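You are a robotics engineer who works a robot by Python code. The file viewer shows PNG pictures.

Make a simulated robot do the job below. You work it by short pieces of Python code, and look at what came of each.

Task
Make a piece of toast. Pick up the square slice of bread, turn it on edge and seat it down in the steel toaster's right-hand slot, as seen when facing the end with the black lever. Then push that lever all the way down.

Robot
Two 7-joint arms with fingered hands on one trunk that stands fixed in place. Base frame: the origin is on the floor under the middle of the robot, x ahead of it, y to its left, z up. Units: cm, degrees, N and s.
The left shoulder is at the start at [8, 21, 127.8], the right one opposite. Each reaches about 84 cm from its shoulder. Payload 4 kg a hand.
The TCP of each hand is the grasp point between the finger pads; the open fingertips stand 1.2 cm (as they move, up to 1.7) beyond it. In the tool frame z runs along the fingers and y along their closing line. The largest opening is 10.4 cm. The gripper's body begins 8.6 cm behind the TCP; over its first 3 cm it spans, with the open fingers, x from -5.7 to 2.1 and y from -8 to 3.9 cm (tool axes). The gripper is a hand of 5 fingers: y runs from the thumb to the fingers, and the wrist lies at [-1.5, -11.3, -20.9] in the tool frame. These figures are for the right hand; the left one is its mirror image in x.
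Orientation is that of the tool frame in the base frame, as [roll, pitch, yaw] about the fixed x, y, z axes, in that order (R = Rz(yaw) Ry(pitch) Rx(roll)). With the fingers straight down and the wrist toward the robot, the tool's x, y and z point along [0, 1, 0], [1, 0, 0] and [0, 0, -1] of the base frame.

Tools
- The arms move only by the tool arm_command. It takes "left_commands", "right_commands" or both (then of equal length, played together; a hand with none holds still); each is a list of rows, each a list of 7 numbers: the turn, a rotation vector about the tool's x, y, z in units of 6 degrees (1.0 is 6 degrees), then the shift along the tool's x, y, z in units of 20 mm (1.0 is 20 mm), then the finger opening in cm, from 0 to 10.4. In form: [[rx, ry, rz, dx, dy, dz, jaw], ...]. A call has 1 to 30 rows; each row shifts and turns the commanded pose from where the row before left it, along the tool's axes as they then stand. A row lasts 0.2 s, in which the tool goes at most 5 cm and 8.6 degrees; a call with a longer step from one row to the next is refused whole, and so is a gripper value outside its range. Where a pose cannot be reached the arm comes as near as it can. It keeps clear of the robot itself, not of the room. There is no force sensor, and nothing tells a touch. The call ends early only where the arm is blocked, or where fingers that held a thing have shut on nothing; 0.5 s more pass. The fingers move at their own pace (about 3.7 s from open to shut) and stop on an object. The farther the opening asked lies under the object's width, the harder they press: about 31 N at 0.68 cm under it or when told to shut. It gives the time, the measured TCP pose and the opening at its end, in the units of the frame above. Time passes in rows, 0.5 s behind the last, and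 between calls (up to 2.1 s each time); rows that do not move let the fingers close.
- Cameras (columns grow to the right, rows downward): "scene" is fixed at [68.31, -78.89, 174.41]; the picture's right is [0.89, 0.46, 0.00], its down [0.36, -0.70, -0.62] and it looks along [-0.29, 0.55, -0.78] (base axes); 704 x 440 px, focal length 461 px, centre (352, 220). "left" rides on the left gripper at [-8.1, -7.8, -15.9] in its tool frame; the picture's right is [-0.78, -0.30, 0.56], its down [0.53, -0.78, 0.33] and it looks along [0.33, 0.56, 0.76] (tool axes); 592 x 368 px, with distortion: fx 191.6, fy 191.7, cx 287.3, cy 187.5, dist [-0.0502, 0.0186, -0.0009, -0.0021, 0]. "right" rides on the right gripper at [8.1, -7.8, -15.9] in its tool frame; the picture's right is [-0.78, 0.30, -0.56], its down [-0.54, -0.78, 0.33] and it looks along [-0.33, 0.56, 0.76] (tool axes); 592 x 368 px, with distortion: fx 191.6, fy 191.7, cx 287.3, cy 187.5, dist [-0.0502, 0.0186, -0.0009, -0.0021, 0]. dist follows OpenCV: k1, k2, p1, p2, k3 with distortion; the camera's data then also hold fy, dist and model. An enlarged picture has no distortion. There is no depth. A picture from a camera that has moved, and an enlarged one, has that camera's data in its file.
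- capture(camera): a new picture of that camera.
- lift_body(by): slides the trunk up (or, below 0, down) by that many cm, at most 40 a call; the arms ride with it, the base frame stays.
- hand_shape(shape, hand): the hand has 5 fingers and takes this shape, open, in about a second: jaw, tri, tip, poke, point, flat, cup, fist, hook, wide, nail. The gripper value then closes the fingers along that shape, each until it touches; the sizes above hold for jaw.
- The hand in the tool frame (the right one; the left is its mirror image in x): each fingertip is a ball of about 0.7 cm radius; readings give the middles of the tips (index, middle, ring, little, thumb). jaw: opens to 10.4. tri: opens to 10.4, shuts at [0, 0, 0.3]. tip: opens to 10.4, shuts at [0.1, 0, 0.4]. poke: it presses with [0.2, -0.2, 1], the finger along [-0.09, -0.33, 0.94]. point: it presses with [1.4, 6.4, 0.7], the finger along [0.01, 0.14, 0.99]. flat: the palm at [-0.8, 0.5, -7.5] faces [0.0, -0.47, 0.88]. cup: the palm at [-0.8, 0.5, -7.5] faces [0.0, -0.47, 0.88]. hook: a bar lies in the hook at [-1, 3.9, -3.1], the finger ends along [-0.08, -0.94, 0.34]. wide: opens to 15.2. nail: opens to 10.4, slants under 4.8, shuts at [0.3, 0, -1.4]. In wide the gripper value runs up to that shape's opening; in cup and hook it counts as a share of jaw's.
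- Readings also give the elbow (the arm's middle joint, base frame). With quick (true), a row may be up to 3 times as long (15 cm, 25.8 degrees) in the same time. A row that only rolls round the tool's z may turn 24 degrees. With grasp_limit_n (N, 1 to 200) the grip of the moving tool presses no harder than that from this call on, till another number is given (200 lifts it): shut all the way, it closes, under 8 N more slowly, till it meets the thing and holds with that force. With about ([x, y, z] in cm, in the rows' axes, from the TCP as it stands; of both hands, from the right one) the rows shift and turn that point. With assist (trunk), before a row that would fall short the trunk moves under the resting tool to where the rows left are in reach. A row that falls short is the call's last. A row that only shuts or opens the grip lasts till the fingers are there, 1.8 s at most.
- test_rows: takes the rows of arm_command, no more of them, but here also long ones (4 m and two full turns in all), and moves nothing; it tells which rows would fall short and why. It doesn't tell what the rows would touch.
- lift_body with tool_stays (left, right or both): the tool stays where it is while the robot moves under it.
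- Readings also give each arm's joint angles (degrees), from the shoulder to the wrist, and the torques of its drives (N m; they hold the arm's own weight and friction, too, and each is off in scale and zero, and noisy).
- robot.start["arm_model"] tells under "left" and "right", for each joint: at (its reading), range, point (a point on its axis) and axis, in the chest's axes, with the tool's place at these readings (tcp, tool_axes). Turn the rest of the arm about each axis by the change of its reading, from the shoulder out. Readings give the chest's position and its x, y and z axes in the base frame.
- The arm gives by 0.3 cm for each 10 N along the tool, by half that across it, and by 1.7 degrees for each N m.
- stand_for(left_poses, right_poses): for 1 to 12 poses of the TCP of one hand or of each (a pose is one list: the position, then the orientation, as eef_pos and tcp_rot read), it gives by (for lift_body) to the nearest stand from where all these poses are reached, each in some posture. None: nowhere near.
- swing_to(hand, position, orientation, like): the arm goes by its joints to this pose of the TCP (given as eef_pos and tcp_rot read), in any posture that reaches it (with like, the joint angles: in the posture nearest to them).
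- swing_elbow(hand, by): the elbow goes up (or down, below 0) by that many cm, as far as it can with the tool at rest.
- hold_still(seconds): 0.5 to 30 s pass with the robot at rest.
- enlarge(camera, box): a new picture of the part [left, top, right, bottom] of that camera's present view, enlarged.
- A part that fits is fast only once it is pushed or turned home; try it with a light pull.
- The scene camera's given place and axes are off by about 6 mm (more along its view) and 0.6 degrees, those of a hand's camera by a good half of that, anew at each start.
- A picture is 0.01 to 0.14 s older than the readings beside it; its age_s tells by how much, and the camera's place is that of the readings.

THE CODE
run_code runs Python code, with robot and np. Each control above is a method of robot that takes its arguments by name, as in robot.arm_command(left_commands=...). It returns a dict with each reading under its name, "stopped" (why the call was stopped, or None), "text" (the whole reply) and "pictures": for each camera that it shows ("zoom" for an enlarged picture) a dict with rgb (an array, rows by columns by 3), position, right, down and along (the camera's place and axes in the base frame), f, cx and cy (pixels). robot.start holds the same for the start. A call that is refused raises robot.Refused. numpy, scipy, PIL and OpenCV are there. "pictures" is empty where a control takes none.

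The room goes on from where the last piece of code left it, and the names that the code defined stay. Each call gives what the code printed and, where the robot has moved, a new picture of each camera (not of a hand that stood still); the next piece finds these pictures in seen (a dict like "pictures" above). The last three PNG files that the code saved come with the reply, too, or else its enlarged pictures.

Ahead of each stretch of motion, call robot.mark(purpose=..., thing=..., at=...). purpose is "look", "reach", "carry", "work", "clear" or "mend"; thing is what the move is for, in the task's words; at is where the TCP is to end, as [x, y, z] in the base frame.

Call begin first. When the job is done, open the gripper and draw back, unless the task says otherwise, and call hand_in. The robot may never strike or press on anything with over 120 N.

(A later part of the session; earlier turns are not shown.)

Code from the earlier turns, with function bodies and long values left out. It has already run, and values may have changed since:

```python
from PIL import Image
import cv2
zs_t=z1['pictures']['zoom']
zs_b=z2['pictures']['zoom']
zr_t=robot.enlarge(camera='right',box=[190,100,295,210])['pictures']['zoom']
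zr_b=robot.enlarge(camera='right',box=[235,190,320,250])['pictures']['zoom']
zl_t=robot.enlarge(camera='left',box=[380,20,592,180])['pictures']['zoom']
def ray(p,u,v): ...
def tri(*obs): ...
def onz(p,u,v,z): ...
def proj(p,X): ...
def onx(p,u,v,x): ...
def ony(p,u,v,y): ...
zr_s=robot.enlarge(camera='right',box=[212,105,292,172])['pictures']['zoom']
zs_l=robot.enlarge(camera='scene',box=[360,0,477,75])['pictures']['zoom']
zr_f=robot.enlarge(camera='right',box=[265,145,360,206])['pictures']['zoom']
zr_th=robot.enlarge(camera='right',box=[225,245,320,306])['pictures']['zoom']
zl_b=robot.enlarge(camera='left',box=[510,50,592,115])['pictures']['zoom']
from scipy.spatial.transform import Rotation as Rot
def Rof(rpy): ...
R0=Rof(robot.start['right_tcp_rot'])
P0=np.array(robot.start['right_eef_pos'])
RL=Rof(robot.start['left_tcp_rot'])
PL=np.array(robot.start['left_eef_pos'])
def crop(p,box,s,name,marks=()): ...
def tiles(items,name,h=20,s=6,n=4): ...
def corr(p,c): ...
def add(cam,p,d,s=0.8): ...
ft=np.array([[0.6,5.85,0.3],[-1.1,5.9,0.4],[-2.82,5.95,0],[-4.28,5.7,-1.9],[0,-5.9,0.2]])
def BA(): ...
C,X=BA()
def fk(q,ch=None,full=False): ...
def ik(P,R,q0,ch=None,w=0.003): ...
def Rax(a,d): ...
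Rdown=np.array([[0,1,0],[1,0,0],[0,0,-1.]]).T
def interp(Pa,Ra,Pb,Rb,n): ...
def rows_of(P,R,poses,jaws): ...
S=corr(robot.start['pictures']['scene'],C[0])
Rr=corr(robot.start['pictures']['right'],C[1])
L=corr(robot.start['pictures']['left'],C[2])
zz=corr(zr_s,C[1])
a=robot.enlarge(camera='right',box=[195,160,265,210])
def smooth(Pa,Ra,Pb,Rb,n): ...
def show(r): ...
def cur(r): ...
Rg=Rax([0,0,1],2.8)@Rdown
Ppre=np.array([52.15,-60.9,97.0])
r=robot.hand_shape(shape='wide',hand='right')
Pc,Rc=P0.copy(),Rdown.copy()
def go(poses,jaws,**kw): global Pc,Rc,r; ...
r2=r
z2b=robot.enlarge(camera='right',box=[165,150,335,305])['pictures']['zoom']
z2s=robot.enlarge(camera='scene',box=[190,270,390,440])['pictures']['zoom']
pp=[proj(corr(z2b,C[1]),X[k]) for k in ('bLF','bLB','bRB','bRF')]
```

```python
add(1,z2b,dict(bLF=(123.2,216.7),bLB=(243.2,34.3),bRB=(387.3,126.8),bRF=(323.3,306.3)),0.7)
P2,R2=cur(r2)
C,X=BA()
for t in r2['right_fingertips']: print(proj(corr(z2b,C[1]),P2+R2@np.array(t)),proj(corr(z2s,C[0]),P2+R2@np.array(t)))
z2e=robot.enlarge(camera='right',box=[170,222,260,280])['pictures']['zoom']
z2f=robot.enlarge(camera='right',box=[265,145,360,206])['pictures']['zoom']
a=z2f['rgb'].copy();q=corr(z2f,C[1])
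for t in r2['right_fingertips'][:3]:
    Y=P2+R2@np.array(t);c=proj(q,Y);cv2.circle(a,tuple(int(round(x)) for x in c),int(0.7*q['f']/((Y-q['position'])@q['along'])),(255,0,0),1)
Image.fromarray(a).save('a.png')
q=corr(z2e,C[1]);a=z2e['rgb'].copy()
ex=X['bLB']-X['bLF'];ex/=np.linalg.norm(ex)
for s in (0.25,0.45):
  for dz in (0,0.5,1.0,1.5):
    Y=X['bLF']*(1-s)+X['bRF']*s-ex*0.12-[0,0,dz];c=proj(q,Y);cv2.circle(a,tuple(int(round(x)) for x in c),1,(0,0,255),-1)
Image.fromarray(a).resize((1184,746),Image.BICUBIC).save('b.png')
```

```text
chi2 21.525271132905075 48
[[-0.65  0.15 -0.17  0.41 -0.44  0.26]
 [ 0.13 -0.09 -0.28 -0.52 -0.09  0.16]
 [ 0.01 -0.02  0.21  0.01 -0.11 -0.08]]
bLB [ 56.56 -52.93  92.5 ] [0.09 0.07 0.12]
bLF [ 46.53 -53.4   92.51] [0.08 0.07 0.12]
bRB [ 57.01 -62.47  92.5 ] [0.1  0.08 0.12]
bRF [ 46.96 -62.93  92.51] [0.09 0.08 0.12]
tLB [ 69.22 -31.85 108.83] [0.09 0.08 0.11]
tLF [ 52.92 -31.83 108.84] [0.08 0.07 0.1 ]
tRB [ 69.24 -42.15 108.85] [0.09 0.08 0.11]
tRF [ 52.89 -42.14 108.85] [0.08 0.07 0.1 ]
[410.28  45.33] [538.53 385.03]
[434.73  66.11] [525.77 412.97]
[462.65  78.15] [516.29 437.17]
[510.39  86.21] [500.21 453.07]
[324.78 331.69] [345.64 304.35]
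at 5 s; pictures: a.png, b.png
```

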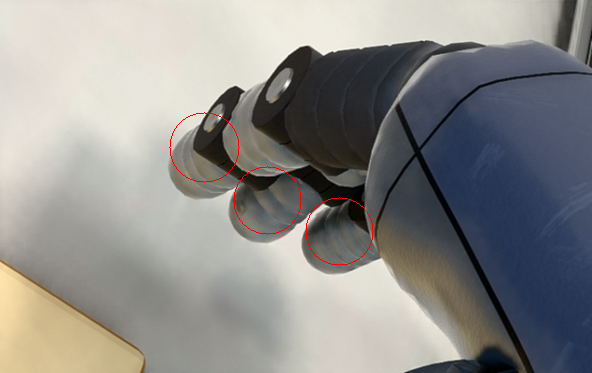

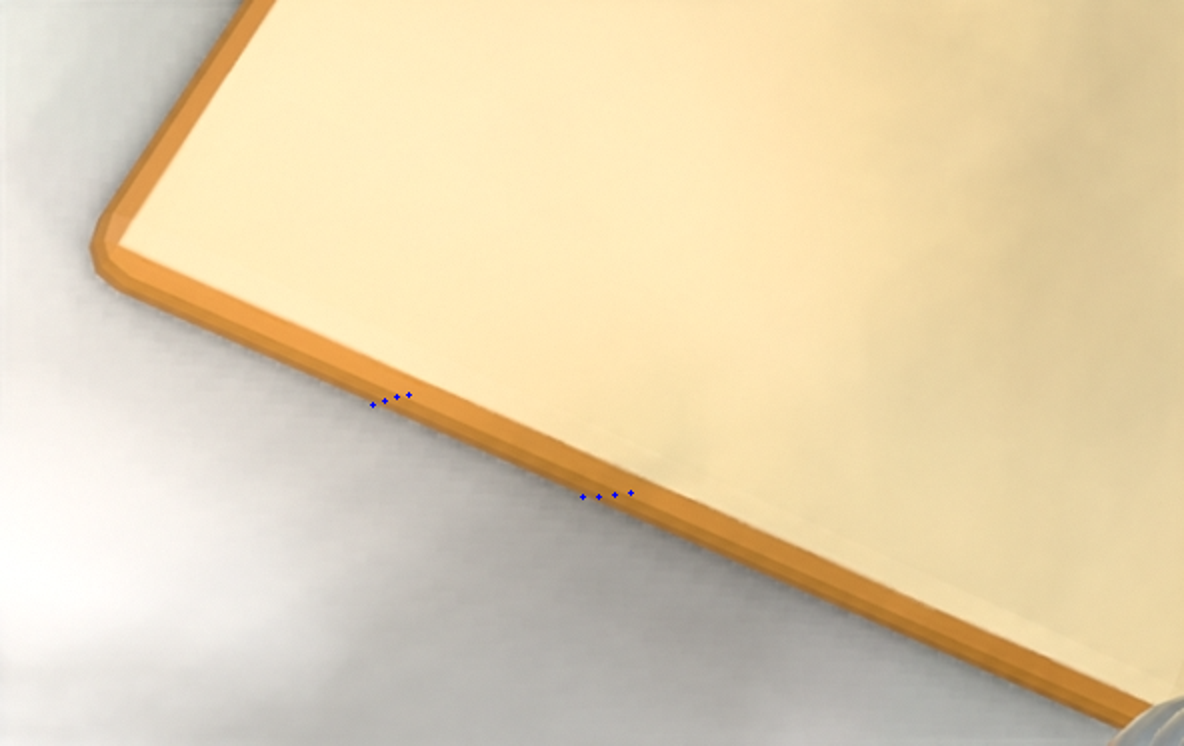

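```python
from scipy.ndimage import map_coordinates
def edge_prof(p,A,Bq,out):
    # sample across the edge A-B in the top plane; return offsets of crumb/crust and crust/ground borders
    offs=np.arange(-0.6,2.2,0.01);prof=[]
    for o in offs:
        uv=np.array([proj(p,A+(Bq-A)*s+out*o) for s in np.linspace(0.3,0.65,25)])-0.5
        prof.append([map_coordinates(p['rgb'][...,c].astype(float),[uv[:,1],uv[:,0]],order=1,mode='nearest').mean() for c in range(3)])
    prof=np.array(prof);sat=(prof[:,0]-prof[:,2])/prof[:,0]
    k=sat.argmax();a=np.where(sat[:k]<(sat[0]+sat[k])/2)[0][-1];b=k+np.where(sat[k:]<(sat[-1]+sat[k])/2)[0][0]
    d=p['position']-A;tanv=(d@out)/d[2]
    return round(offs[a],2),round(offs[b],2),round(offs[b]-offs[a],2),round(tanv,3)
ey=np.cross([0,0,1],ex)
for nm,p,c in (('scene',zs_b,0),('r0',zr_b,1),('r2',z2b,1)):
    q=corr(p,C[c])
    for e,(a,b,o) in dict(near=('bLF','bRF',-ex),far=('bLB','bRB',ex),left=('bLF','bLB',ey),right=('bRF','bRB',-ey)).items():
        try: print(nm,e,edge_prof(q,X[a],X[b],o))
        except Exception as er: print(nm,e,er)
print(edge_prof(corr(z2e,C[1]),X['bLF'],X['bRF'],-ex))
print(edge_prof(corr(zl_b,C[2]),X['bLF'],X['bLB'],ey))
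print(fk(np.array(r2['right_joint angles']),np.array(r2['chest position']))[0],P2,r2['chest axes'])
a=zr_f['rgb'].copy();q=corr(zr_f,C[1])
for t in ft[:3]:
    Y=P0+R0@np.array(t);c=proj(q,Y);cv2.circle(a,tuple(int(round(x)) for x in c),int(0.7*q['f']/((Y-q['position'])@q['along'])),(255,0,0),1)
Image.fromarray(a).save('a.png')
```

```text
scene near (np.float64(0.02), np.float64(0.15), np.float64(0.13), np.float64(-0.244))
scene far (np.float64(0.03), np.float64(0.3), np.float64(0.27), np.float64(0.121))
scene left (np.float64(0.01), np.float64(0.12), np.float64(0.11), np.float64(-0.329))
scene right (np.float64(0.02), np.float64(0.36), np.float64(0.34), np.float64(0.212))
r0 near (np.float64(0.02), np.float64(0.48), np.float64(0.46), np.float64(0.354))
r0 far (np.float64(-0.03), np.float64(0.13), np.float64(0.16), np.float64(-0.536))
r0 left (np.float64(0.01), np.float64(0.5), np.float64(0.49), np.float64(0.386))
r0 right (np.float64(-0.02), np.float64(0.16), np.float64(0.18), np.float64(-0.559))
r2 near (np.float64(0.0), np.float64(0.28), np.float64(0.28), np.float64(0.13))
r2 far (np.float64(0.01), np.float64(0.15), np.float64(0.14), np.float64(-0.61))
r2 left (np.float64(0.01), np.float64(0.22), np.float64(0.21), np.float64(0.027))
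r2 right (np.float64(0.03), np.float64(0.16), np.float64(0.13), np.float64(-0.483))
(np.float64(-0.01), np.float64(0.28), np.float64(0.29), np.float64(0.13))
(np.float64(0.01), np.float64(0.91), np.float64(0.9), np.float64(0.77))
[ 51.95 -60.7   97.49] [ 52.14 -60.71  97.21] [[1.0, 0.0, -0.0026], [0.0, 1.0, 0.0018], [0.0026, -0.0018, 1.0]]
at 5 s; pictures: a.png
```

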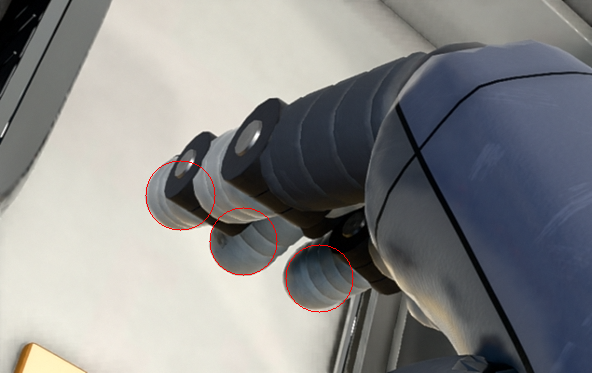

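```python
c=robot.capture(camera='right');print(c['text']);print(c.keys())
print(c['pictures']['right']['position'],z2b['position'],seen['right']['position'],P2+R2@np.array([8.1,-7.8,-15.9]))
off=R0.T@(robot.start['pictures']['right']['position']-P0);print(off, P2+R2@off)
```

```text
taken
dict_keys(['stopped', 'text', 'taken', 'pictures'])
[ 43.86 -53.   113.12] [ 43.86 -53.   113.12] [ 43.86 -53.   113.12] [ 44.01 -53.   113.14]
[  8.2   -7.76 -15.91] [ 44.05 -52.9  113.14]
at 5 s; pictures: none, as the robot has not moved
```

```python
Rg2=Rax([0,0,1],2.8)@Rax([0,1,0],-0.6)@Rdown
go(smooth(Pc,Rc,np.array([52.02,-61.1,92.2]),Rg2,6),[11.8,11.8,11.3,11.3,11.3,11.3])
P3,R3=cur(r)
print([P3+R3@np.array(t) for t in r['right_fingertips']])
z3b=robot.enlarge(camera='right',box=[150,130,345,315])['pictures']['zoom']
```

```text
None
  time 6.7
  left_eef_pos [42.27, -6.56, 127.77]
  right_eef_pos [51.94, -61.02, 92.42]
  right_tcp_rot [179.5, 0.0, 93.2]
  right_gripper_width 11.34
  right_shape wide
  right_fingertips [[0.58, 6.31, 0.03], [-1.12, 6.41, 0.07], [-2.67, 6.4, -0.29], [-4.29, 6.17, -2.18], [-0.02, -6.43, -0.15]]
  right_joint angles [69.9, 62.2, -55.6, 40.8, 73.7, -60.8, -47.8]
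  right_joint torques [-0.63, 14.66, 3.1, 4.15, 0.61, 0.43, -0.07]
  right_elbow [15.25, -46.03, 112.77]
  chest position [0.26, -0.31, 127.8]
  cmd [ 52.02 -61.1   92.2 ] err [-0.08  0.08  0.22] [-0.01  0.1   0.4 ]
[array([ 58.21, -60.09,  92.45]), array([ 58.4 , -61.78,  92.41]), array([ 58.48, -63.33,  92.77]), array([ 58.32, -64.96,  94.65]), array([ 45.52, -61.4 ,  92.51])]
at 7 s; pictures: scene, right, 028_zoom.png
```

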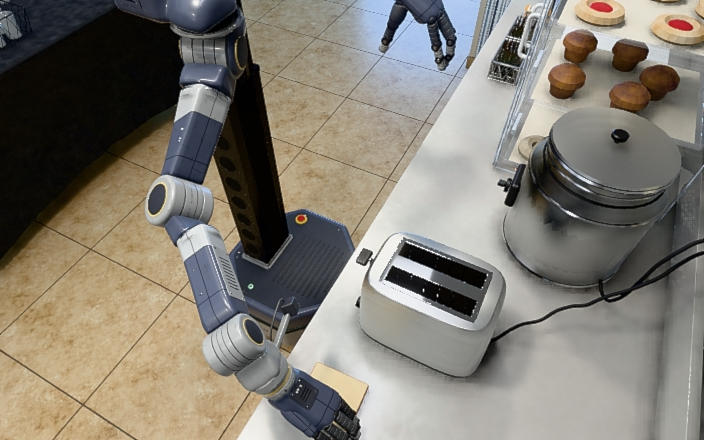

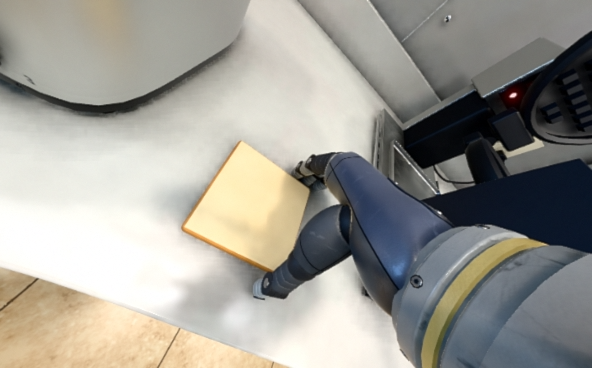

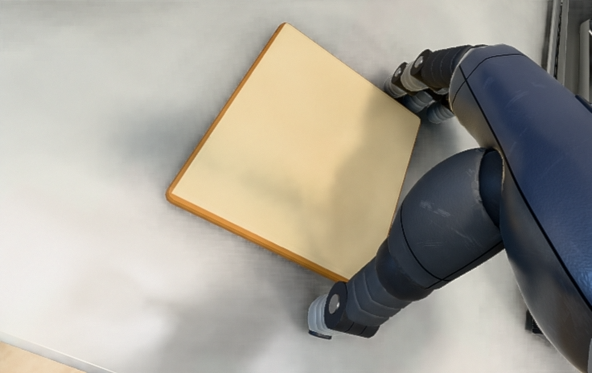

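```python
pp=[proj(corr(z3b,C[1]),X[k]) for k in ('bLF','bLB','bRB','bRF')];print(pp)
Pg=np.array([51.95,-61.1,92.02])
go([(Pg,Rc)]*5,[11.3,9.6,9.6,9.6,9.6],grasp_limit_n=12)
P4,R4=cur(r);r4=r
print([P4+R4@np.array(t) for t in r['right_fingertips']])
z4b=robot.enlarge(camera='right',box=[150,130,345,315])['pictures']['zoom']
z4f=robot.enlarge(camera='right',box=[265,145,360,206])['pictures']['zoom']
z4t=robot.enlarge(camera='right',box=[225,245,320,306])['pictures']['zoom']
print(r['text'])
```

```text
[array([162.52, 196.76]), array([280.27,  24.38]), array([415.76, 121.29]), array([363.56, 293.83])]
None
  time 8.7
  left_eef_pos [42.37, -6.48, 127.76]
  right_eef_pos [51.9, -61.16, 92.6]
  right_tcp_rot [179.1, 0.2, 93.1]
  right_gripper_width 9.32
  right_shape wide
  right_fingertips [[0.7, 5.11, 0.5], [-1.09, 5.3, 0.35], [-2.75, 4.86, -0.04], [-4.37, 4.9, -1.5], [-0.02, -5.09, 0.39]]
  right_joint angles [70.0, 62.1, -55.5, 41.0, 73.7, -60.7, -47.9]
  right_joint torques [-0.07, 11.28, 1.83, 3.47, 0.17, 0.12, -0.08]
  right_elbow [15.11, -45.83, 112.53]
  chest position [0.21, -0.17, 127.82]
  cmd [ 51.95 -61.1   92.02] err [-0.05 -0.06  0.58] [-0.18 -0.31  0.3 ]
[array([ 56.97, -60.19,  92.18]), array([ 57.26, -61.96,  92.34]), array([ 56.9 , -63.64,  92.73]), array([ 57.  , -65.25,  94.19]), array([ 46.83, -61.46,  92.13])]
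time: 8.7
left_eef_pos: [42.37, -6.48, 127.76]
left_tcp_rot: [-179.9, -0.1, 89.9]
left_gripper_width: 10.34
left_shape: jaw
left_fingertips: [[-0.63, 5.78, 0.39], [1.11, 5.91, 0.4], [2.82, 6.07, 0.06], [4.28, 5.76, -1.93], [0.01, -5.9, 0.23]]
left_joint angles: [-1.7, 108.6, -63.6, 88.2, 68.6, -115.4, 80.5]
left_joint torques: [-0.83, 13.63, 2.87, -0.88, -0.74, -0.18, 0.09]
left_elbow: [36.84, 22.0, 136.71]
right_eef_pos: [51.9, -61.16, 92.6]
right_tcp_rot: [179.1, 0.2, 93.1]
right_gripper_width: 9.32
right_shape: wide
right_fingertips: [[0.7, 5.11, 0.5], [-1.09, 5.3, 0.35], [-2.75, 4.86, -0.04], [-4.37, 4.9, -1.5], [-0.02, -5.09, 0.39]]
right_joint angles: [70.0, 62.1, -55.5, 41.0, 73.7, -60.7, -47.9]
right_joint torques: [-0.07, 11.28, 1.83, 3.47, 0.17, 0.12, -0.08]
right_elbow: [15.11, -45.83, 112.53]
right joints allow a turn about the tool's z of: [130.0, -20.0]
trunk travel left (down, up): [-65.3, 18.7]
chest position: [0.21, -0.17, 127.82]
chest axes: [[1.0, 0.0, -0.0018], [0.0, 1.0, 0.0012], [0.0018, -0.0012, 1.0]]
at 9 s; pictures: scene, right, 031_zoom.png, 032_zoom.png, 033_zoom.png
```

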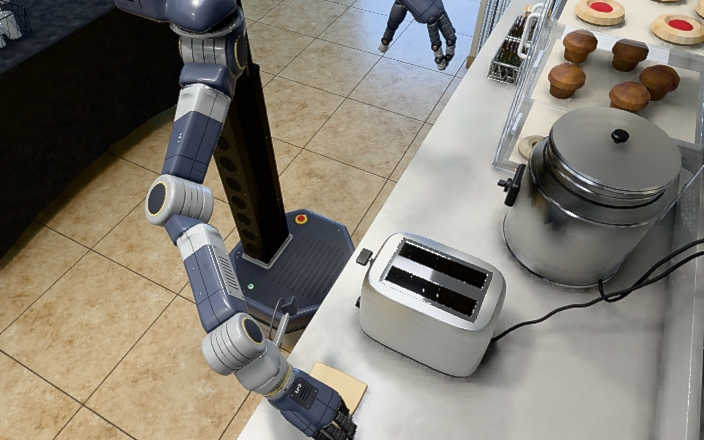

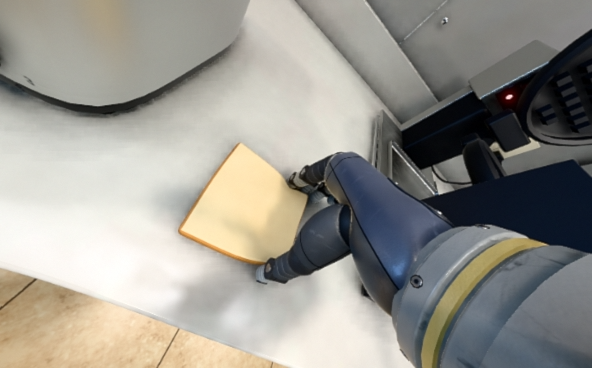

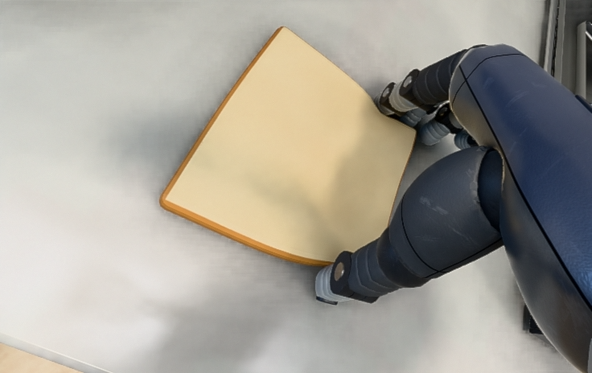

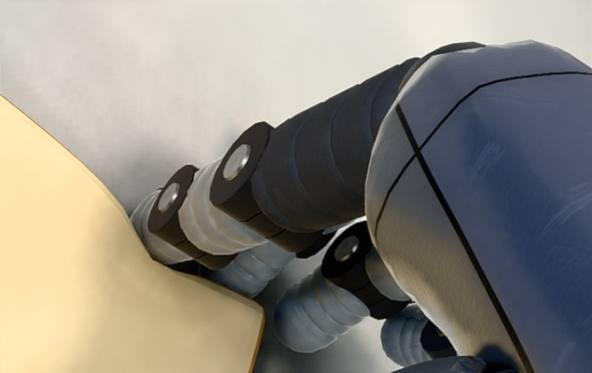

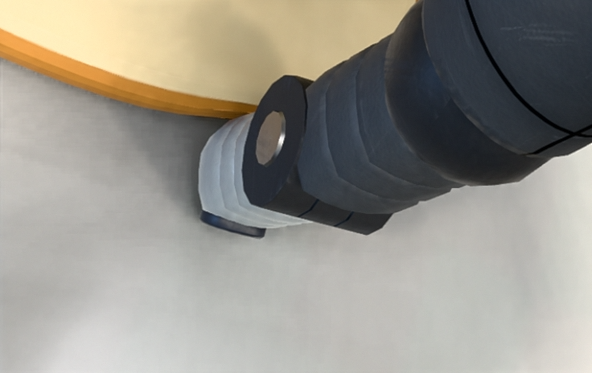

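```python
robot.mark(purpose='carry',thing='slice of bread',at=[61.0,-39.9,110.8])
go(smooth(Pc,Rc,Pc+[0,0,5.0],Rc,6),9.6,grasp_limit_n=6)
P5,R5=cur(r);r5=r
z5b=robot.enlarge(camera='right',box=[150,130,345,315])['pictures']['zoom']
z5s=robot.enlarge(camera='scene',box=[270,330,410,440])['pictures']['zoom']
```

```text
None
  time 10.4
  left_eef_pos [42.41, -6.51, 127.76]
  right_eef_pos [51.75, -61.06, 97.41]
  right_tcp_rot [179.5, 0.0, 93.2]
  right_gripper_width 9.73
  right_shape wide
  right_fingertips [[0.61, 5.19, 0.5], [-1.2, 5.5, 0.29], [-2.85, 5.59, 0.03], [-4.32, 5.36, -1.79], [-0.03, -5.6, 0.29]]
  right_joint angles [72.2, 66.1, -56.8, 46.4, 74.4, -65.4, -42.3]
  right_joint torques [-0.19, 13.99, 3.36, 3.99, 0.49, 0.39, -0.02]
  right_elbow [14.68, -47.13, 114.63]
  chest position [0.28, -0.22, 127.7]
  cmd [ 51.95 -61.1   97.02] err [-0.2   0.04  0.39] [-0.01  0.1   0.4 ]
at 10 s; pictures: scene, right, 036_zoom.png, 037_zoom.png
```

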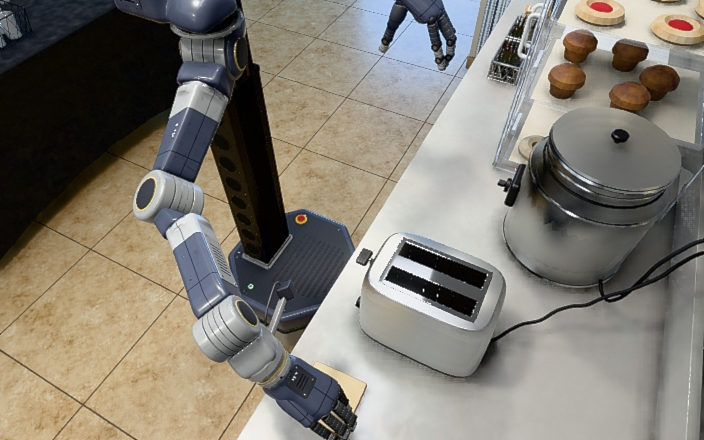

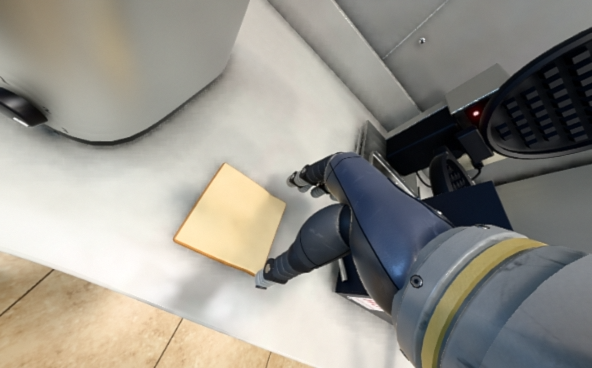

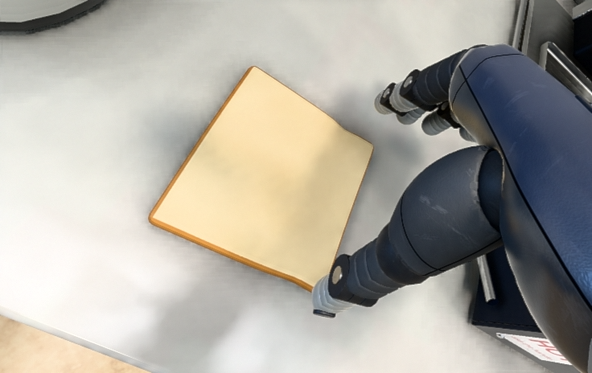

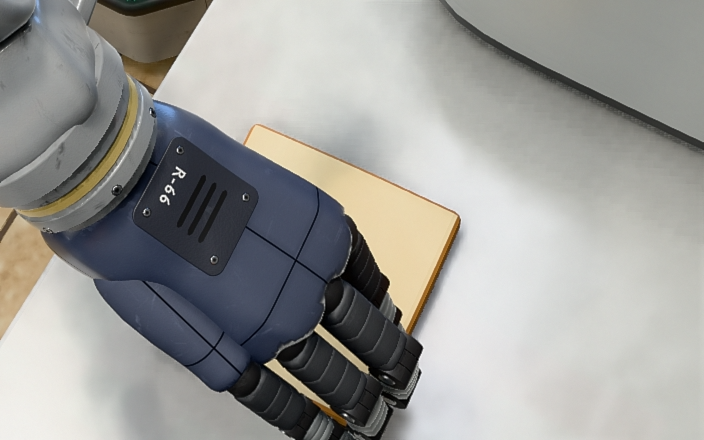

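```python
print(r5['text'][:300])
z5c=robot.enlarge(camera='right',box=[160,155,300,290])['pictures']['zoom']
def topview(p,z,x0,x1,y0,y1,s=50):
    xs=np.arange(x1,x0,-1/s);ys=np.arange(y1,y0,-1/s)
    XX,YY=np.meshgrid(xs,ys,indexing='ij');D=np.stack([XX,YY,np.full_like(XX,z)],-1)-p['position']
    w=D@p['along'];u=p['cx']+p['f']*(D@p['right'])/w-.5;v=p['cy']+p['f']*(D@p['down'])/w-.5
    a=cv2.remap(p['rgb'],u.astype('f4'),v.astype('f4'),cv2.INTER_CUBIC)
    for x in range(int(np.ceil(x0)),int(x1)+1):
        cv2.putText(a,str(x),(0,int((x1-x)*s)+4),0,0.4,(255,0,0))
        for y in range(int(np.ceil(y0)),int(y1)+1): cv2.circle(a,(int((y1-y)*s),int((x1-x)*s)),1,(0,0,255),-1)
    for y in range(int(np.ceil(y0)),int(y1)+1): cv2.putText(a,str(y),(int((y1-y)*s)-14,10),0,0.4,(255,0,0))
    return a
Image.fromarray(np.hstack([topview(corr(z4b,C[1]),92.5,45,59,-65,-51),topview(corr(z5c,C[1]),92.5,45,59,-65,-51)])).save('a.png')
```

```text
time: 10.4
left_eef_pos: [42.41, -6.51, 127.76]
left_tcp_rot: [-179.9, -0.2, 89.9]
left_gripper_width: 10.34
left_shape: jaw
left_fingertips: [[-0.63, 5.78, 0.39], [1.11, 5.91, 0.4], [2.82, 6.07, 0.06], [4.28, 5.76, -1.93], [0.01, -5.9, 0.23]]
left_joint angles: [-1.7, 108.7, -63.4, 88.2, 68.7, -115
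at 10 s; pictures: a.png
```

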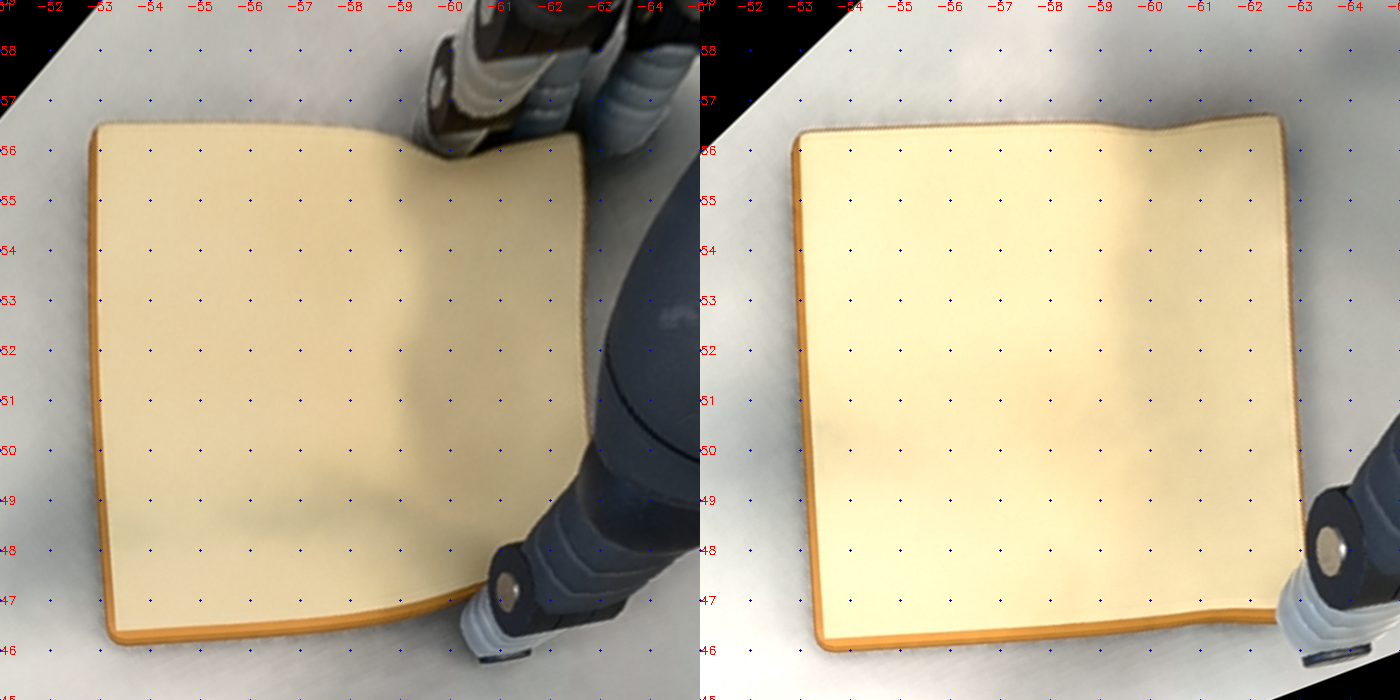

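```python
def xprof(p,z,y0,y1,x0=40,x1=44):
    xs=np.arange(x0,x1,0.02);out=[]
    for x in xs:
        uv=np.array([proj(p,[x,y,z]) for y in np.linspace(y0,y1,30)])-0.5
        out.append([map_coordinates(p['rgb'][...,c].astype(float),[uv[:,1],uv[:,0]],order=1,mode='nearest').mean() for c in range(3)])
    out=np.array(out).mean(1);g=np.abs(np.gradient(out))
    from scipy.signal import find_peaks
    pk,_=find_peaks(g,height=0.8,distance=8)
    return [(round(float(xs[k]),2),round(float(np.gradient(out)[k]),1)) for k in pk],'tan',round(float((p['position'][0]-42)/(p['position'][2]-z)),3)
print('scene',xprof(corr(zs_b,C[0]),91.35,-62,-54))
print('r0',xprof(corr(zr_b,C[1]),91.35,-55,-49))
print('r2',xprof(corr(r2['pictures']['right'],C[1]),91.35,-56,-48) if 'right' in r2['pictures'] else None)
print('r5',xprof(corr(seen['right'],C[1]),91.35,-56,-48))
print('r3',xprof(corr(z3b,C[1]),91.35,-51.5,-50.5,41.3,43))
Image.fromarray(z5c['rgb']).resize((1184,746),Image.BICUBIC).save('a.png')
```

```text
scene ([(40.86, 22.4), (41.02, -1.1)], 'tan', 0.311)
r0 ([(40.78, 9.4), (41.1, -2.2)], 'tan', -0.282)
r2 None
r5 ([(40.9, 5.5), (41.08, 3.2)], 'tan', 0.054)
r3 ([], 'tan', 0.083)
at 10 s; pictures: a.png
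```

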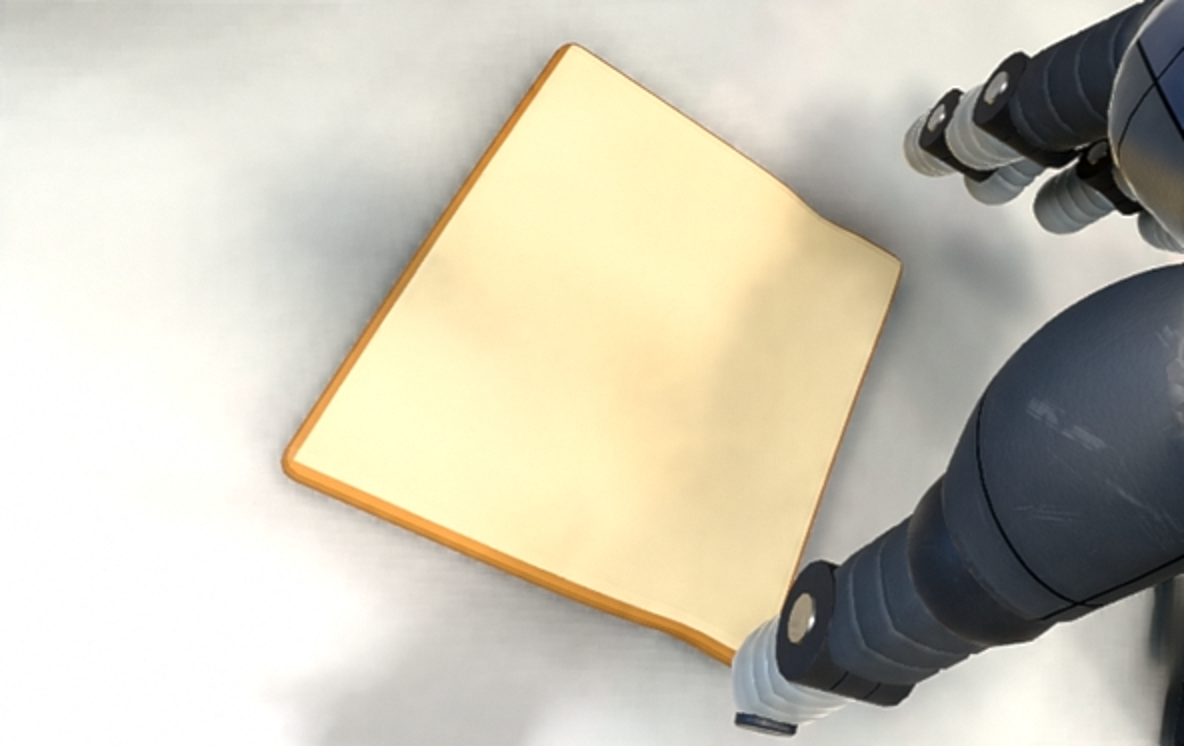

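```python
def intool(p,P,R,mir=False):
    q=dict(p);M=np.diag([-1,1,1]) if mir else np.eye(3)
    q['position']=M@R.T@(p['position']-P)
    for k in ('right','down','along'): q[k]=M@R.T@p[k]
    return q
A_=intool(corr(zs_l,C[0]),PL,RL,True);F_=intool(corr(zr_f,C[1]),P0,R0);T_=intool(corr(zr_th,C[1]),P0,R0)
print('thumb tip',tri((A_,145,290),(T_,232,243)))
print('thumb IP',tri((A_,154,245),(T_,263,158)))
print('index tip',tri((A_,485,395),(F_,181,194)))
print('index DIP',tri((A_,467,359),(F_,185,163)))
print('index PIP',tri((A_,449,281),(F_,248,138)))
```

```text
thumb tip (array([-0.2 , -6.05,  0.47]), [0.04, 0.04])
thumb IP (array([ 1.  , -5.27, -1.92]), [0.01, 0.01])
index tip (array([0.64, 5.83, 0.29]), [0.04, 0.04])
index DIP (array([ 1.42,  5.3 , -1.19]), [0.0, 0.0])
index PIP (array([ 1.61,  4.44, -3.59]), [0.02, 0.02])
at 10 s; pictures: none, as the robot has not moved
```

```python
robot.mark(purpose='mend',thing='slice of bread',at=[51.7,-61.05,92.4])
Pg=np.array([51.78,-61.1,92.05])
ps=smooth(Pc,Rc,Pg,Rc,7)
go(ps+[(Pg,Rc)]*3,[11.4]*7+[8.0]*3,grasp_limit_n=7)
P6,R6=cur(r);r6=r
print([P6+R6@np.array(t) for t in r['right_fingertips']])
z6b=robot.enlarge(camera='right',box=[150,130,345,315])['pictures']['zoom']
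z6f=robot.enlarge(camera='right',box=[265,145,360,206])['pictures']['zoom']
```

```text
None
  time 14.2
  left_eef_pos [42.38, -6.48, 127.76]
  right_eef_pos [51.65, -61.08, 92.7]
  right_tcp_rot [179.6, 0.0, 93.2]
  right_gripper_width 7.82
  right_shape wide
  right_fingertips [[0.68, 4.13, 0.51], [-1.1, 4.84, 0.43], [-2.81, 4.14, 0.0], [-4.28, 4.36, -1.3], [-0.05, -4.4, 0.28]]
  right_joint angles [70.4, 62.3, -56.0, 41.6, 73.7, -61.1, -47.3]
  right_joint torques [-0.49, 10.93, 1.77, 3.34, 0.23, 0.27, -0.1]
  right_elbow [15.03, -46.07, 112.78]
  chest position [0.24, -0.1, 127.72]
  cmd [ 51.78 -61.1   92.05] err [-0.13  0.02  0.65] [-0.01  0.2   0.4 ]
[array([ 55.74, -60.17,  92.22]), array([ 56.55, -61.91,  92.3 ]), array([ 55.94, -63.65,  92.73]), array([ 56.23, -65.11,  94.03]), array([ 47.26, -61.38,  92.39])]
at 14 s; pictures: scene, right, 041_zoom.png, 042_zoom.png
```

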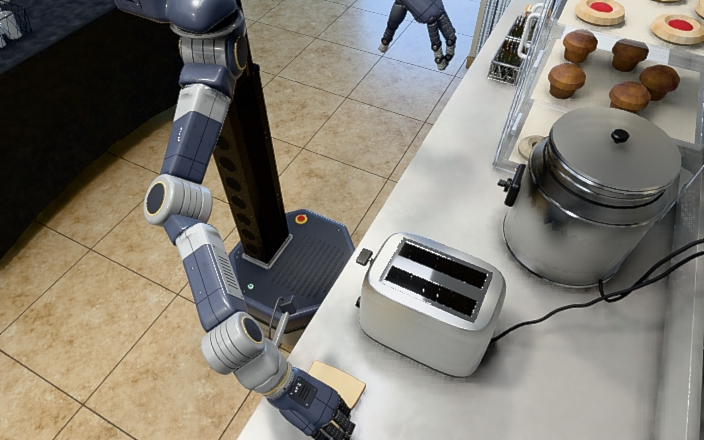

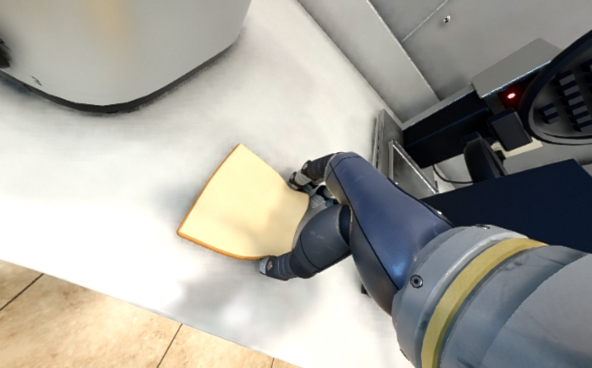

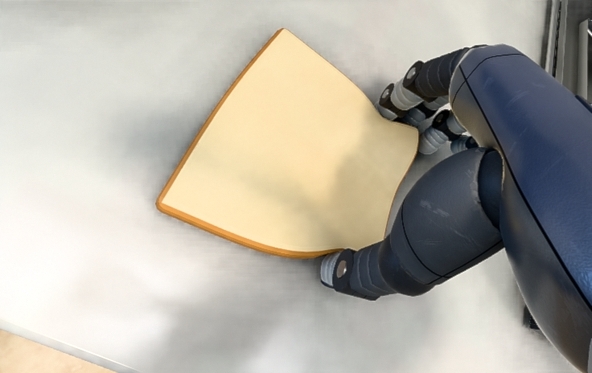

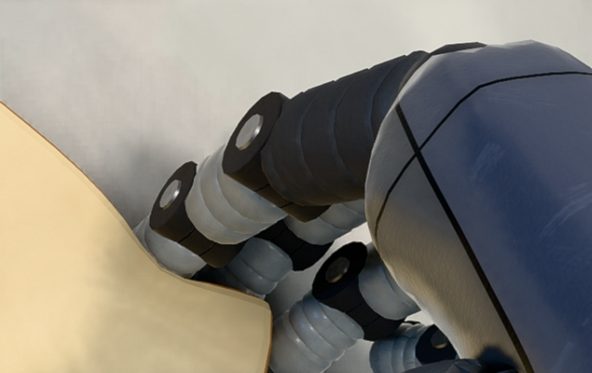

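```python
z6t=robot.enlarge(camera='right',box=[225,235,320,296])['pictures']['zoom']
z6s=robot.enlarge(camera='scene',box=[280,355,397,440])['pictures']['zoom']
z6l=robot.enlarge(camera='left',box=[510,40,592,115])['pictures']['zoom']
```

```text
at 14 s; pictures: 044_zoom.png, 045_zoom.png, 046_zoom.png
```

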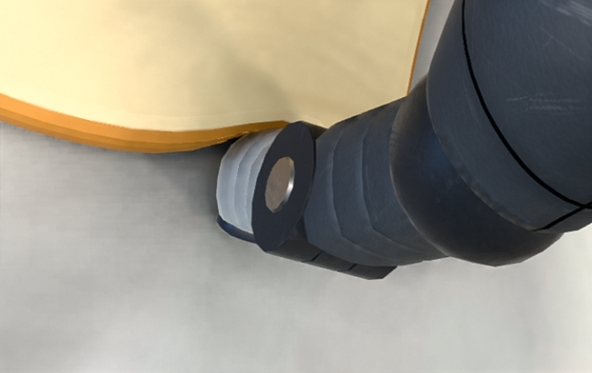

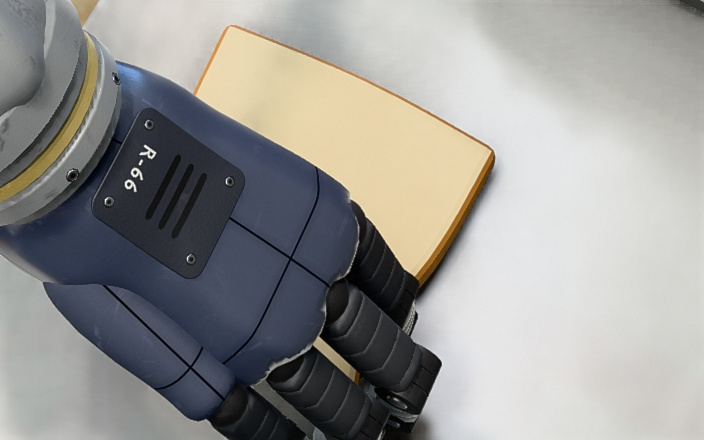

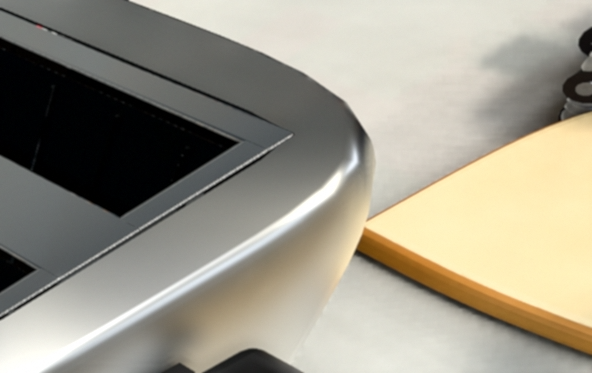

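```python
robot.mark(purpose='carry',thing='slice of bread',at=[61.0,-39.9,110.8])
go(smooth(Pc,Rc,Pc+[0,0,4.0],Rc,7),8.0)
P7,R7=cur(r);r7=r
z7b=robot.enlarge(camera='right',box=[150,130,345,315])['pictures']['zoom']
z7s=robot.enlarge(camera='scene',box=[270,330,410,440])['pictures']['zoom']
z7l=robot.enlarge(camera='left',box=[510,30,592,115])['pictures']['zoom']
```

```text
None
  time 16.0
  left_eef_pos [42.24, -6.46, 127.86]
  right_eef_pos [51.72, -61.09, 96.4]
  right_tcp_rot [179.5, -0.1, 93.2]
  right_gripper_width 8.06
  right_shape wide
  right_fingertips [[0.61, 4.73, 0.43], [-1.11, 4.71, 0.37], [-2.8, 4.71, 0.02], [-4.29, 4.8, -1.46], [-0.02, -4.81, 0.31]]
  right_joint angles [72.0, 65.3, -57.0, 45.5, 74.4, -64.4, -43.3]
  right_joint torques [-0.46, 14.44, 3.37, 3.86, 0.56, 0.34, -0.05]
  right_elbow [14.79, -46.97, 114.07]
  chest position [0.34, -0.24, 127.82]
  cmd [ 51.78 -61.1   96.05] err [-0.06  0.01  0.35] [0.09 0.11 0.4 ]
at 16 s; pictures: scene, right, 048_zoom.png, 049_zoom.png, 050_zoom.png
```

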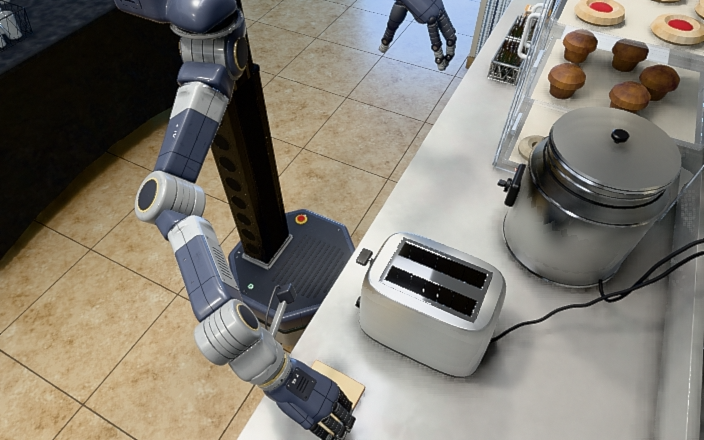

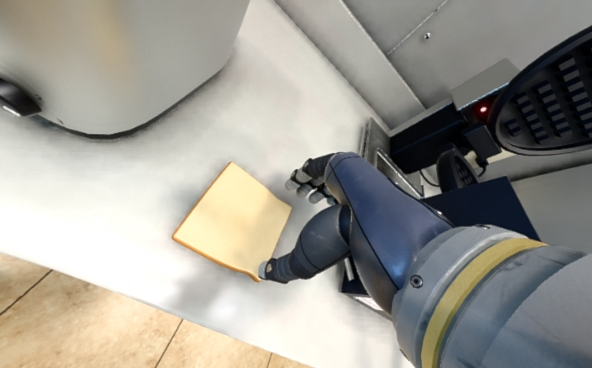

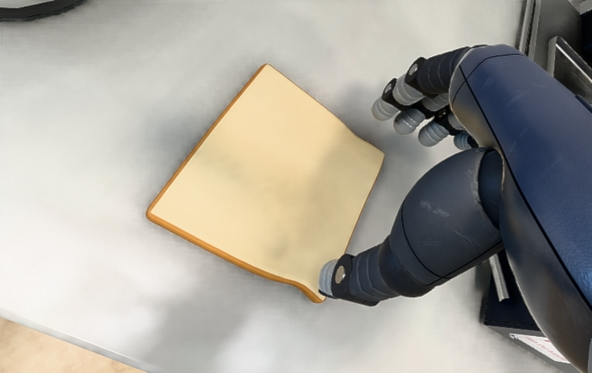

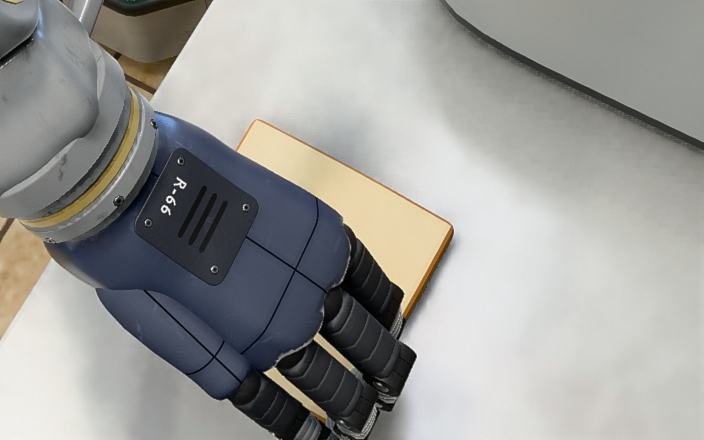

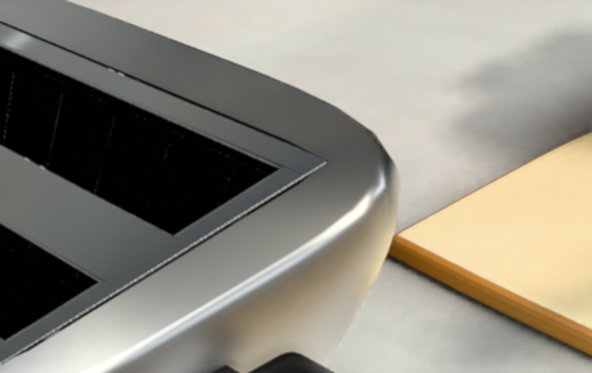

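```python
z7c=robot.enlarge(camera='right',box=[160,150,305,292])['pictures']['zoom']
Image.fromarray(np.hstack([topview(corr(z7c,C[1]),92.5,44,58,-65,-51),topview(corr(z7s,C[0]),92.5,44,58,-65,-51)])).save('a.png')
Image.fromarray(z7c['rgb']).resize((1184,746),Image.BICUBIC).save('b.png')
q7=np.array(r7['right_joint angles'])
def sim(way,q,n=8,ch=None):
    for a,b in zip(way[:-1],way[1:]):
        for p,r_ in interp(*a,*b,n): q,e=ik(p,r_,q,ch)
        pts=fk(q,ch,full=True)[2];print(b[0],q.round(0),round(e,2),'elbow',pts[3].round(0),'wrist',pts[5].round(0))
    return q
V=lambda *a:np.array(a,float)
for th in (15,25):
  for yaw in (-90,90):
    Rp=Rax([0,1,0],-(90-th))@Rdown;Ri=Rax([0,0,1],yaw)@Rdown
    way=[(Pc,Rc),(V(43,-57,92.5),Rdown),(V(39.4,-57.5,92),Rp),(V(45,-55,108),Rax([0,0,1],yaw/3)@Rax([0,1,0],-25)@Rdown),(V(60,-39.8,120),Ri),(V(60,-39.8,110.7),Ri)]
    print('---',th,yaw);sim(way,q7)
    print(robot.test_rows(right_commands=rows_of(Pc,Rc,way[1:],8.0))['text'])
```

```text
--- 15 -90
[ 43.  -57.   92.5] [ 91.  52. -64.  71.  66. -66. -35.] 0.0 elbow [  6. -44. 108.] wrist [ 32. -58. 113.]
[ 39.4 -57.5  92. ] [  90.   29.  -31.   32.  136.  -87. -126.] 0.0 elbow [  7. -34. 101.] wrist [ 16. -59.  86.]
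[ 45. -55. 108.] [ 83.  33. -38. 106.  28. -68.  -1.] 0.0 elbow [  9. -36. 102.] wrist [ 28. -47. 122.]
[ 60.  -39.8 120. ] [   7.   80.    4.   50.  -45. -115.   57.] 0.0 elbow [ 37. -24. 120.] wrist [ 58. -28. 141.]
[ 60.  -39.8 110.7] [   6.   67.    5.   56.  -44. -109.   62.] 0.0 elbow [ 35. -24. 114.] wrist [ 58. -28. 132.]
every row is in reach
right fingertips at the last pose, as now bent (base frame): [[60.5, -44.4, 110.4], [58.8, -44.4, 110.4], [57.1, -44.4, 110.8], [55.7, -44.5, 112.3], [59.9, -34.9, 110.5]]
--- 15 90
[ 43.  -57.   92.5] [ 91.  52. -64.  71.  66. -66. -35.] 0.0 elbow [  6. -44. 108.] wrist [ 32. -58. 113.]
[ 39.4 -57.5  92. ] [  90.   29.  -31.   32.  136.  -87. -126.] 0.0 elbow [  7. -34. 101.] wrist [ 16. -59.  86.]
[ 45. -55. 108.] [ 88.  63. -51.  60. 104. -83. -69.] 0.0 elbow [  7. -47. 113.] wrist [ 29. -66. 122.]
[ 60.  -39.8 120. ] [  31.  102.  -63.    2.   99. -115. -106.] 2.35 elbow [ 33. -38. 133.] wrist [ 59. -50. 141.]
[ 60.  -39.8 110.7] [  30.   93.  -63.    2.   98. -109. -111.] 1.29 elbow [ 33. -38. 129.] wrist [ 60. -50. 132.]
right hand would fall short: row 4, 5 (row 4: joint 4, 6 at its end (1 is at the shoulder); short by 3.2 cm and 8.0 degrees; no clear posture reaches the last pose from here; it does with the tool turned by [0.0, -30.0, 0.0] degrees about the base axes; with assist the robot looks for a place from which the rows are in reach)
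right fingertips at the last pose, as now bent (base frame): [[59.3, -35.0, 110.4], [61.0, -35.0, 110.4], [62.7, -35.0, 110.8], [64.1, -34.9, 112.3], [59.9, -44.5, 110.5]]
--- 25 -90
[ 43.  -57.   92.5] [ 91.  52. -64.  71.  66. -66. -35.] 0.0 elbow [  6. -44. 108.] wrist [ 32. -58. 113.]
[ 39.4 -57.5  92. ] [  97.   26.  -37.   46.  125.  -76. -116.] 0.0 elbow [  5. -32. 100.] wrist [ 16. -59.  91.]
[ 45. -55. 108.] [ 86.  34. -42. 106.  28. -67.   1.] 0.0 elbow [  8. -37. 102.] wrist [ 28. -47. 122.]
[ 60.  -39.8 120. ] [   7.   80.    4.   50.  -45. -115.   57.] 0.0 elbow [ 37. -24. 120.] wrist [ 58. -28. 141.]
[ 60.  -39.8 110.7] [   6.   67.    5.   56.  -44. -109.   62.] 0.0 elbow [ 35. -24. 114.] wrist [ 58. -28. 132.]
every row is in reach
right fingertips at the last pose, as now bent (base frame): [[60.5, -44.4, 110.4], [58.8, -44.4, 110.4], [57.1, -44.4, 110.8], [55.7, -44.5, 112.3], [59.9, -34.9, 110.5]]
--- 25 90
[ 43.  -57.   92.5] [ 91.  52. -64.  71.  66. -66. -35.] 0.0 elbow [  6. -44. 108.] wrist [ 32. -58. 113.]
[ 39.4 -57.5  92. ] [  97.   26.  -37.   46.  125.  -76. -116.] 0.0 elbow [  5. -32. 100.] wrist [ 16. -59.  91.]
[ 45. -55. 108.] [ 88.  63. -52.  60. 105. -83. -69.] 0.0 elbow [  7. -47. 113.] wrist [ 29. -66. 122.]
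[ 60.  -39.8 120. ] [  31.  102.  -63.    2.  100. -115. -106.] 2.35 elbow [ 32. -38. 133.] wrist [ 59. -50. 141.]
[ 60.  -39.8 110.7] [  30.   93.  -64.    2.   98. -109. -111.] 1.29 elbow [ 33. -38. 129.] wrist [ 60. -50. 132.]
right hand would fall short: row 4, 5 (row 4: joint 4, 6 at its end (1 is at the shoulder); short by 3.5 cm and 9.0 degrees; no clear posture reaches the last pose from here; it does with the tool turned by [0.0, -30.0, 0.0] degrees about the base axes; with assist the robot looks for a place from which the rows are in reach)
right fingertips at the last pose, as now bent (base frame): [[59.3, -35.0, 110.4], [61.0, -35.0, 110.4], [62.7, -35.0, 110.8], [64.1, -34.9, 112.3], [59.9, -44.5, 110.5]]
at 16 s; pictures: scene, a.png, b.png
```

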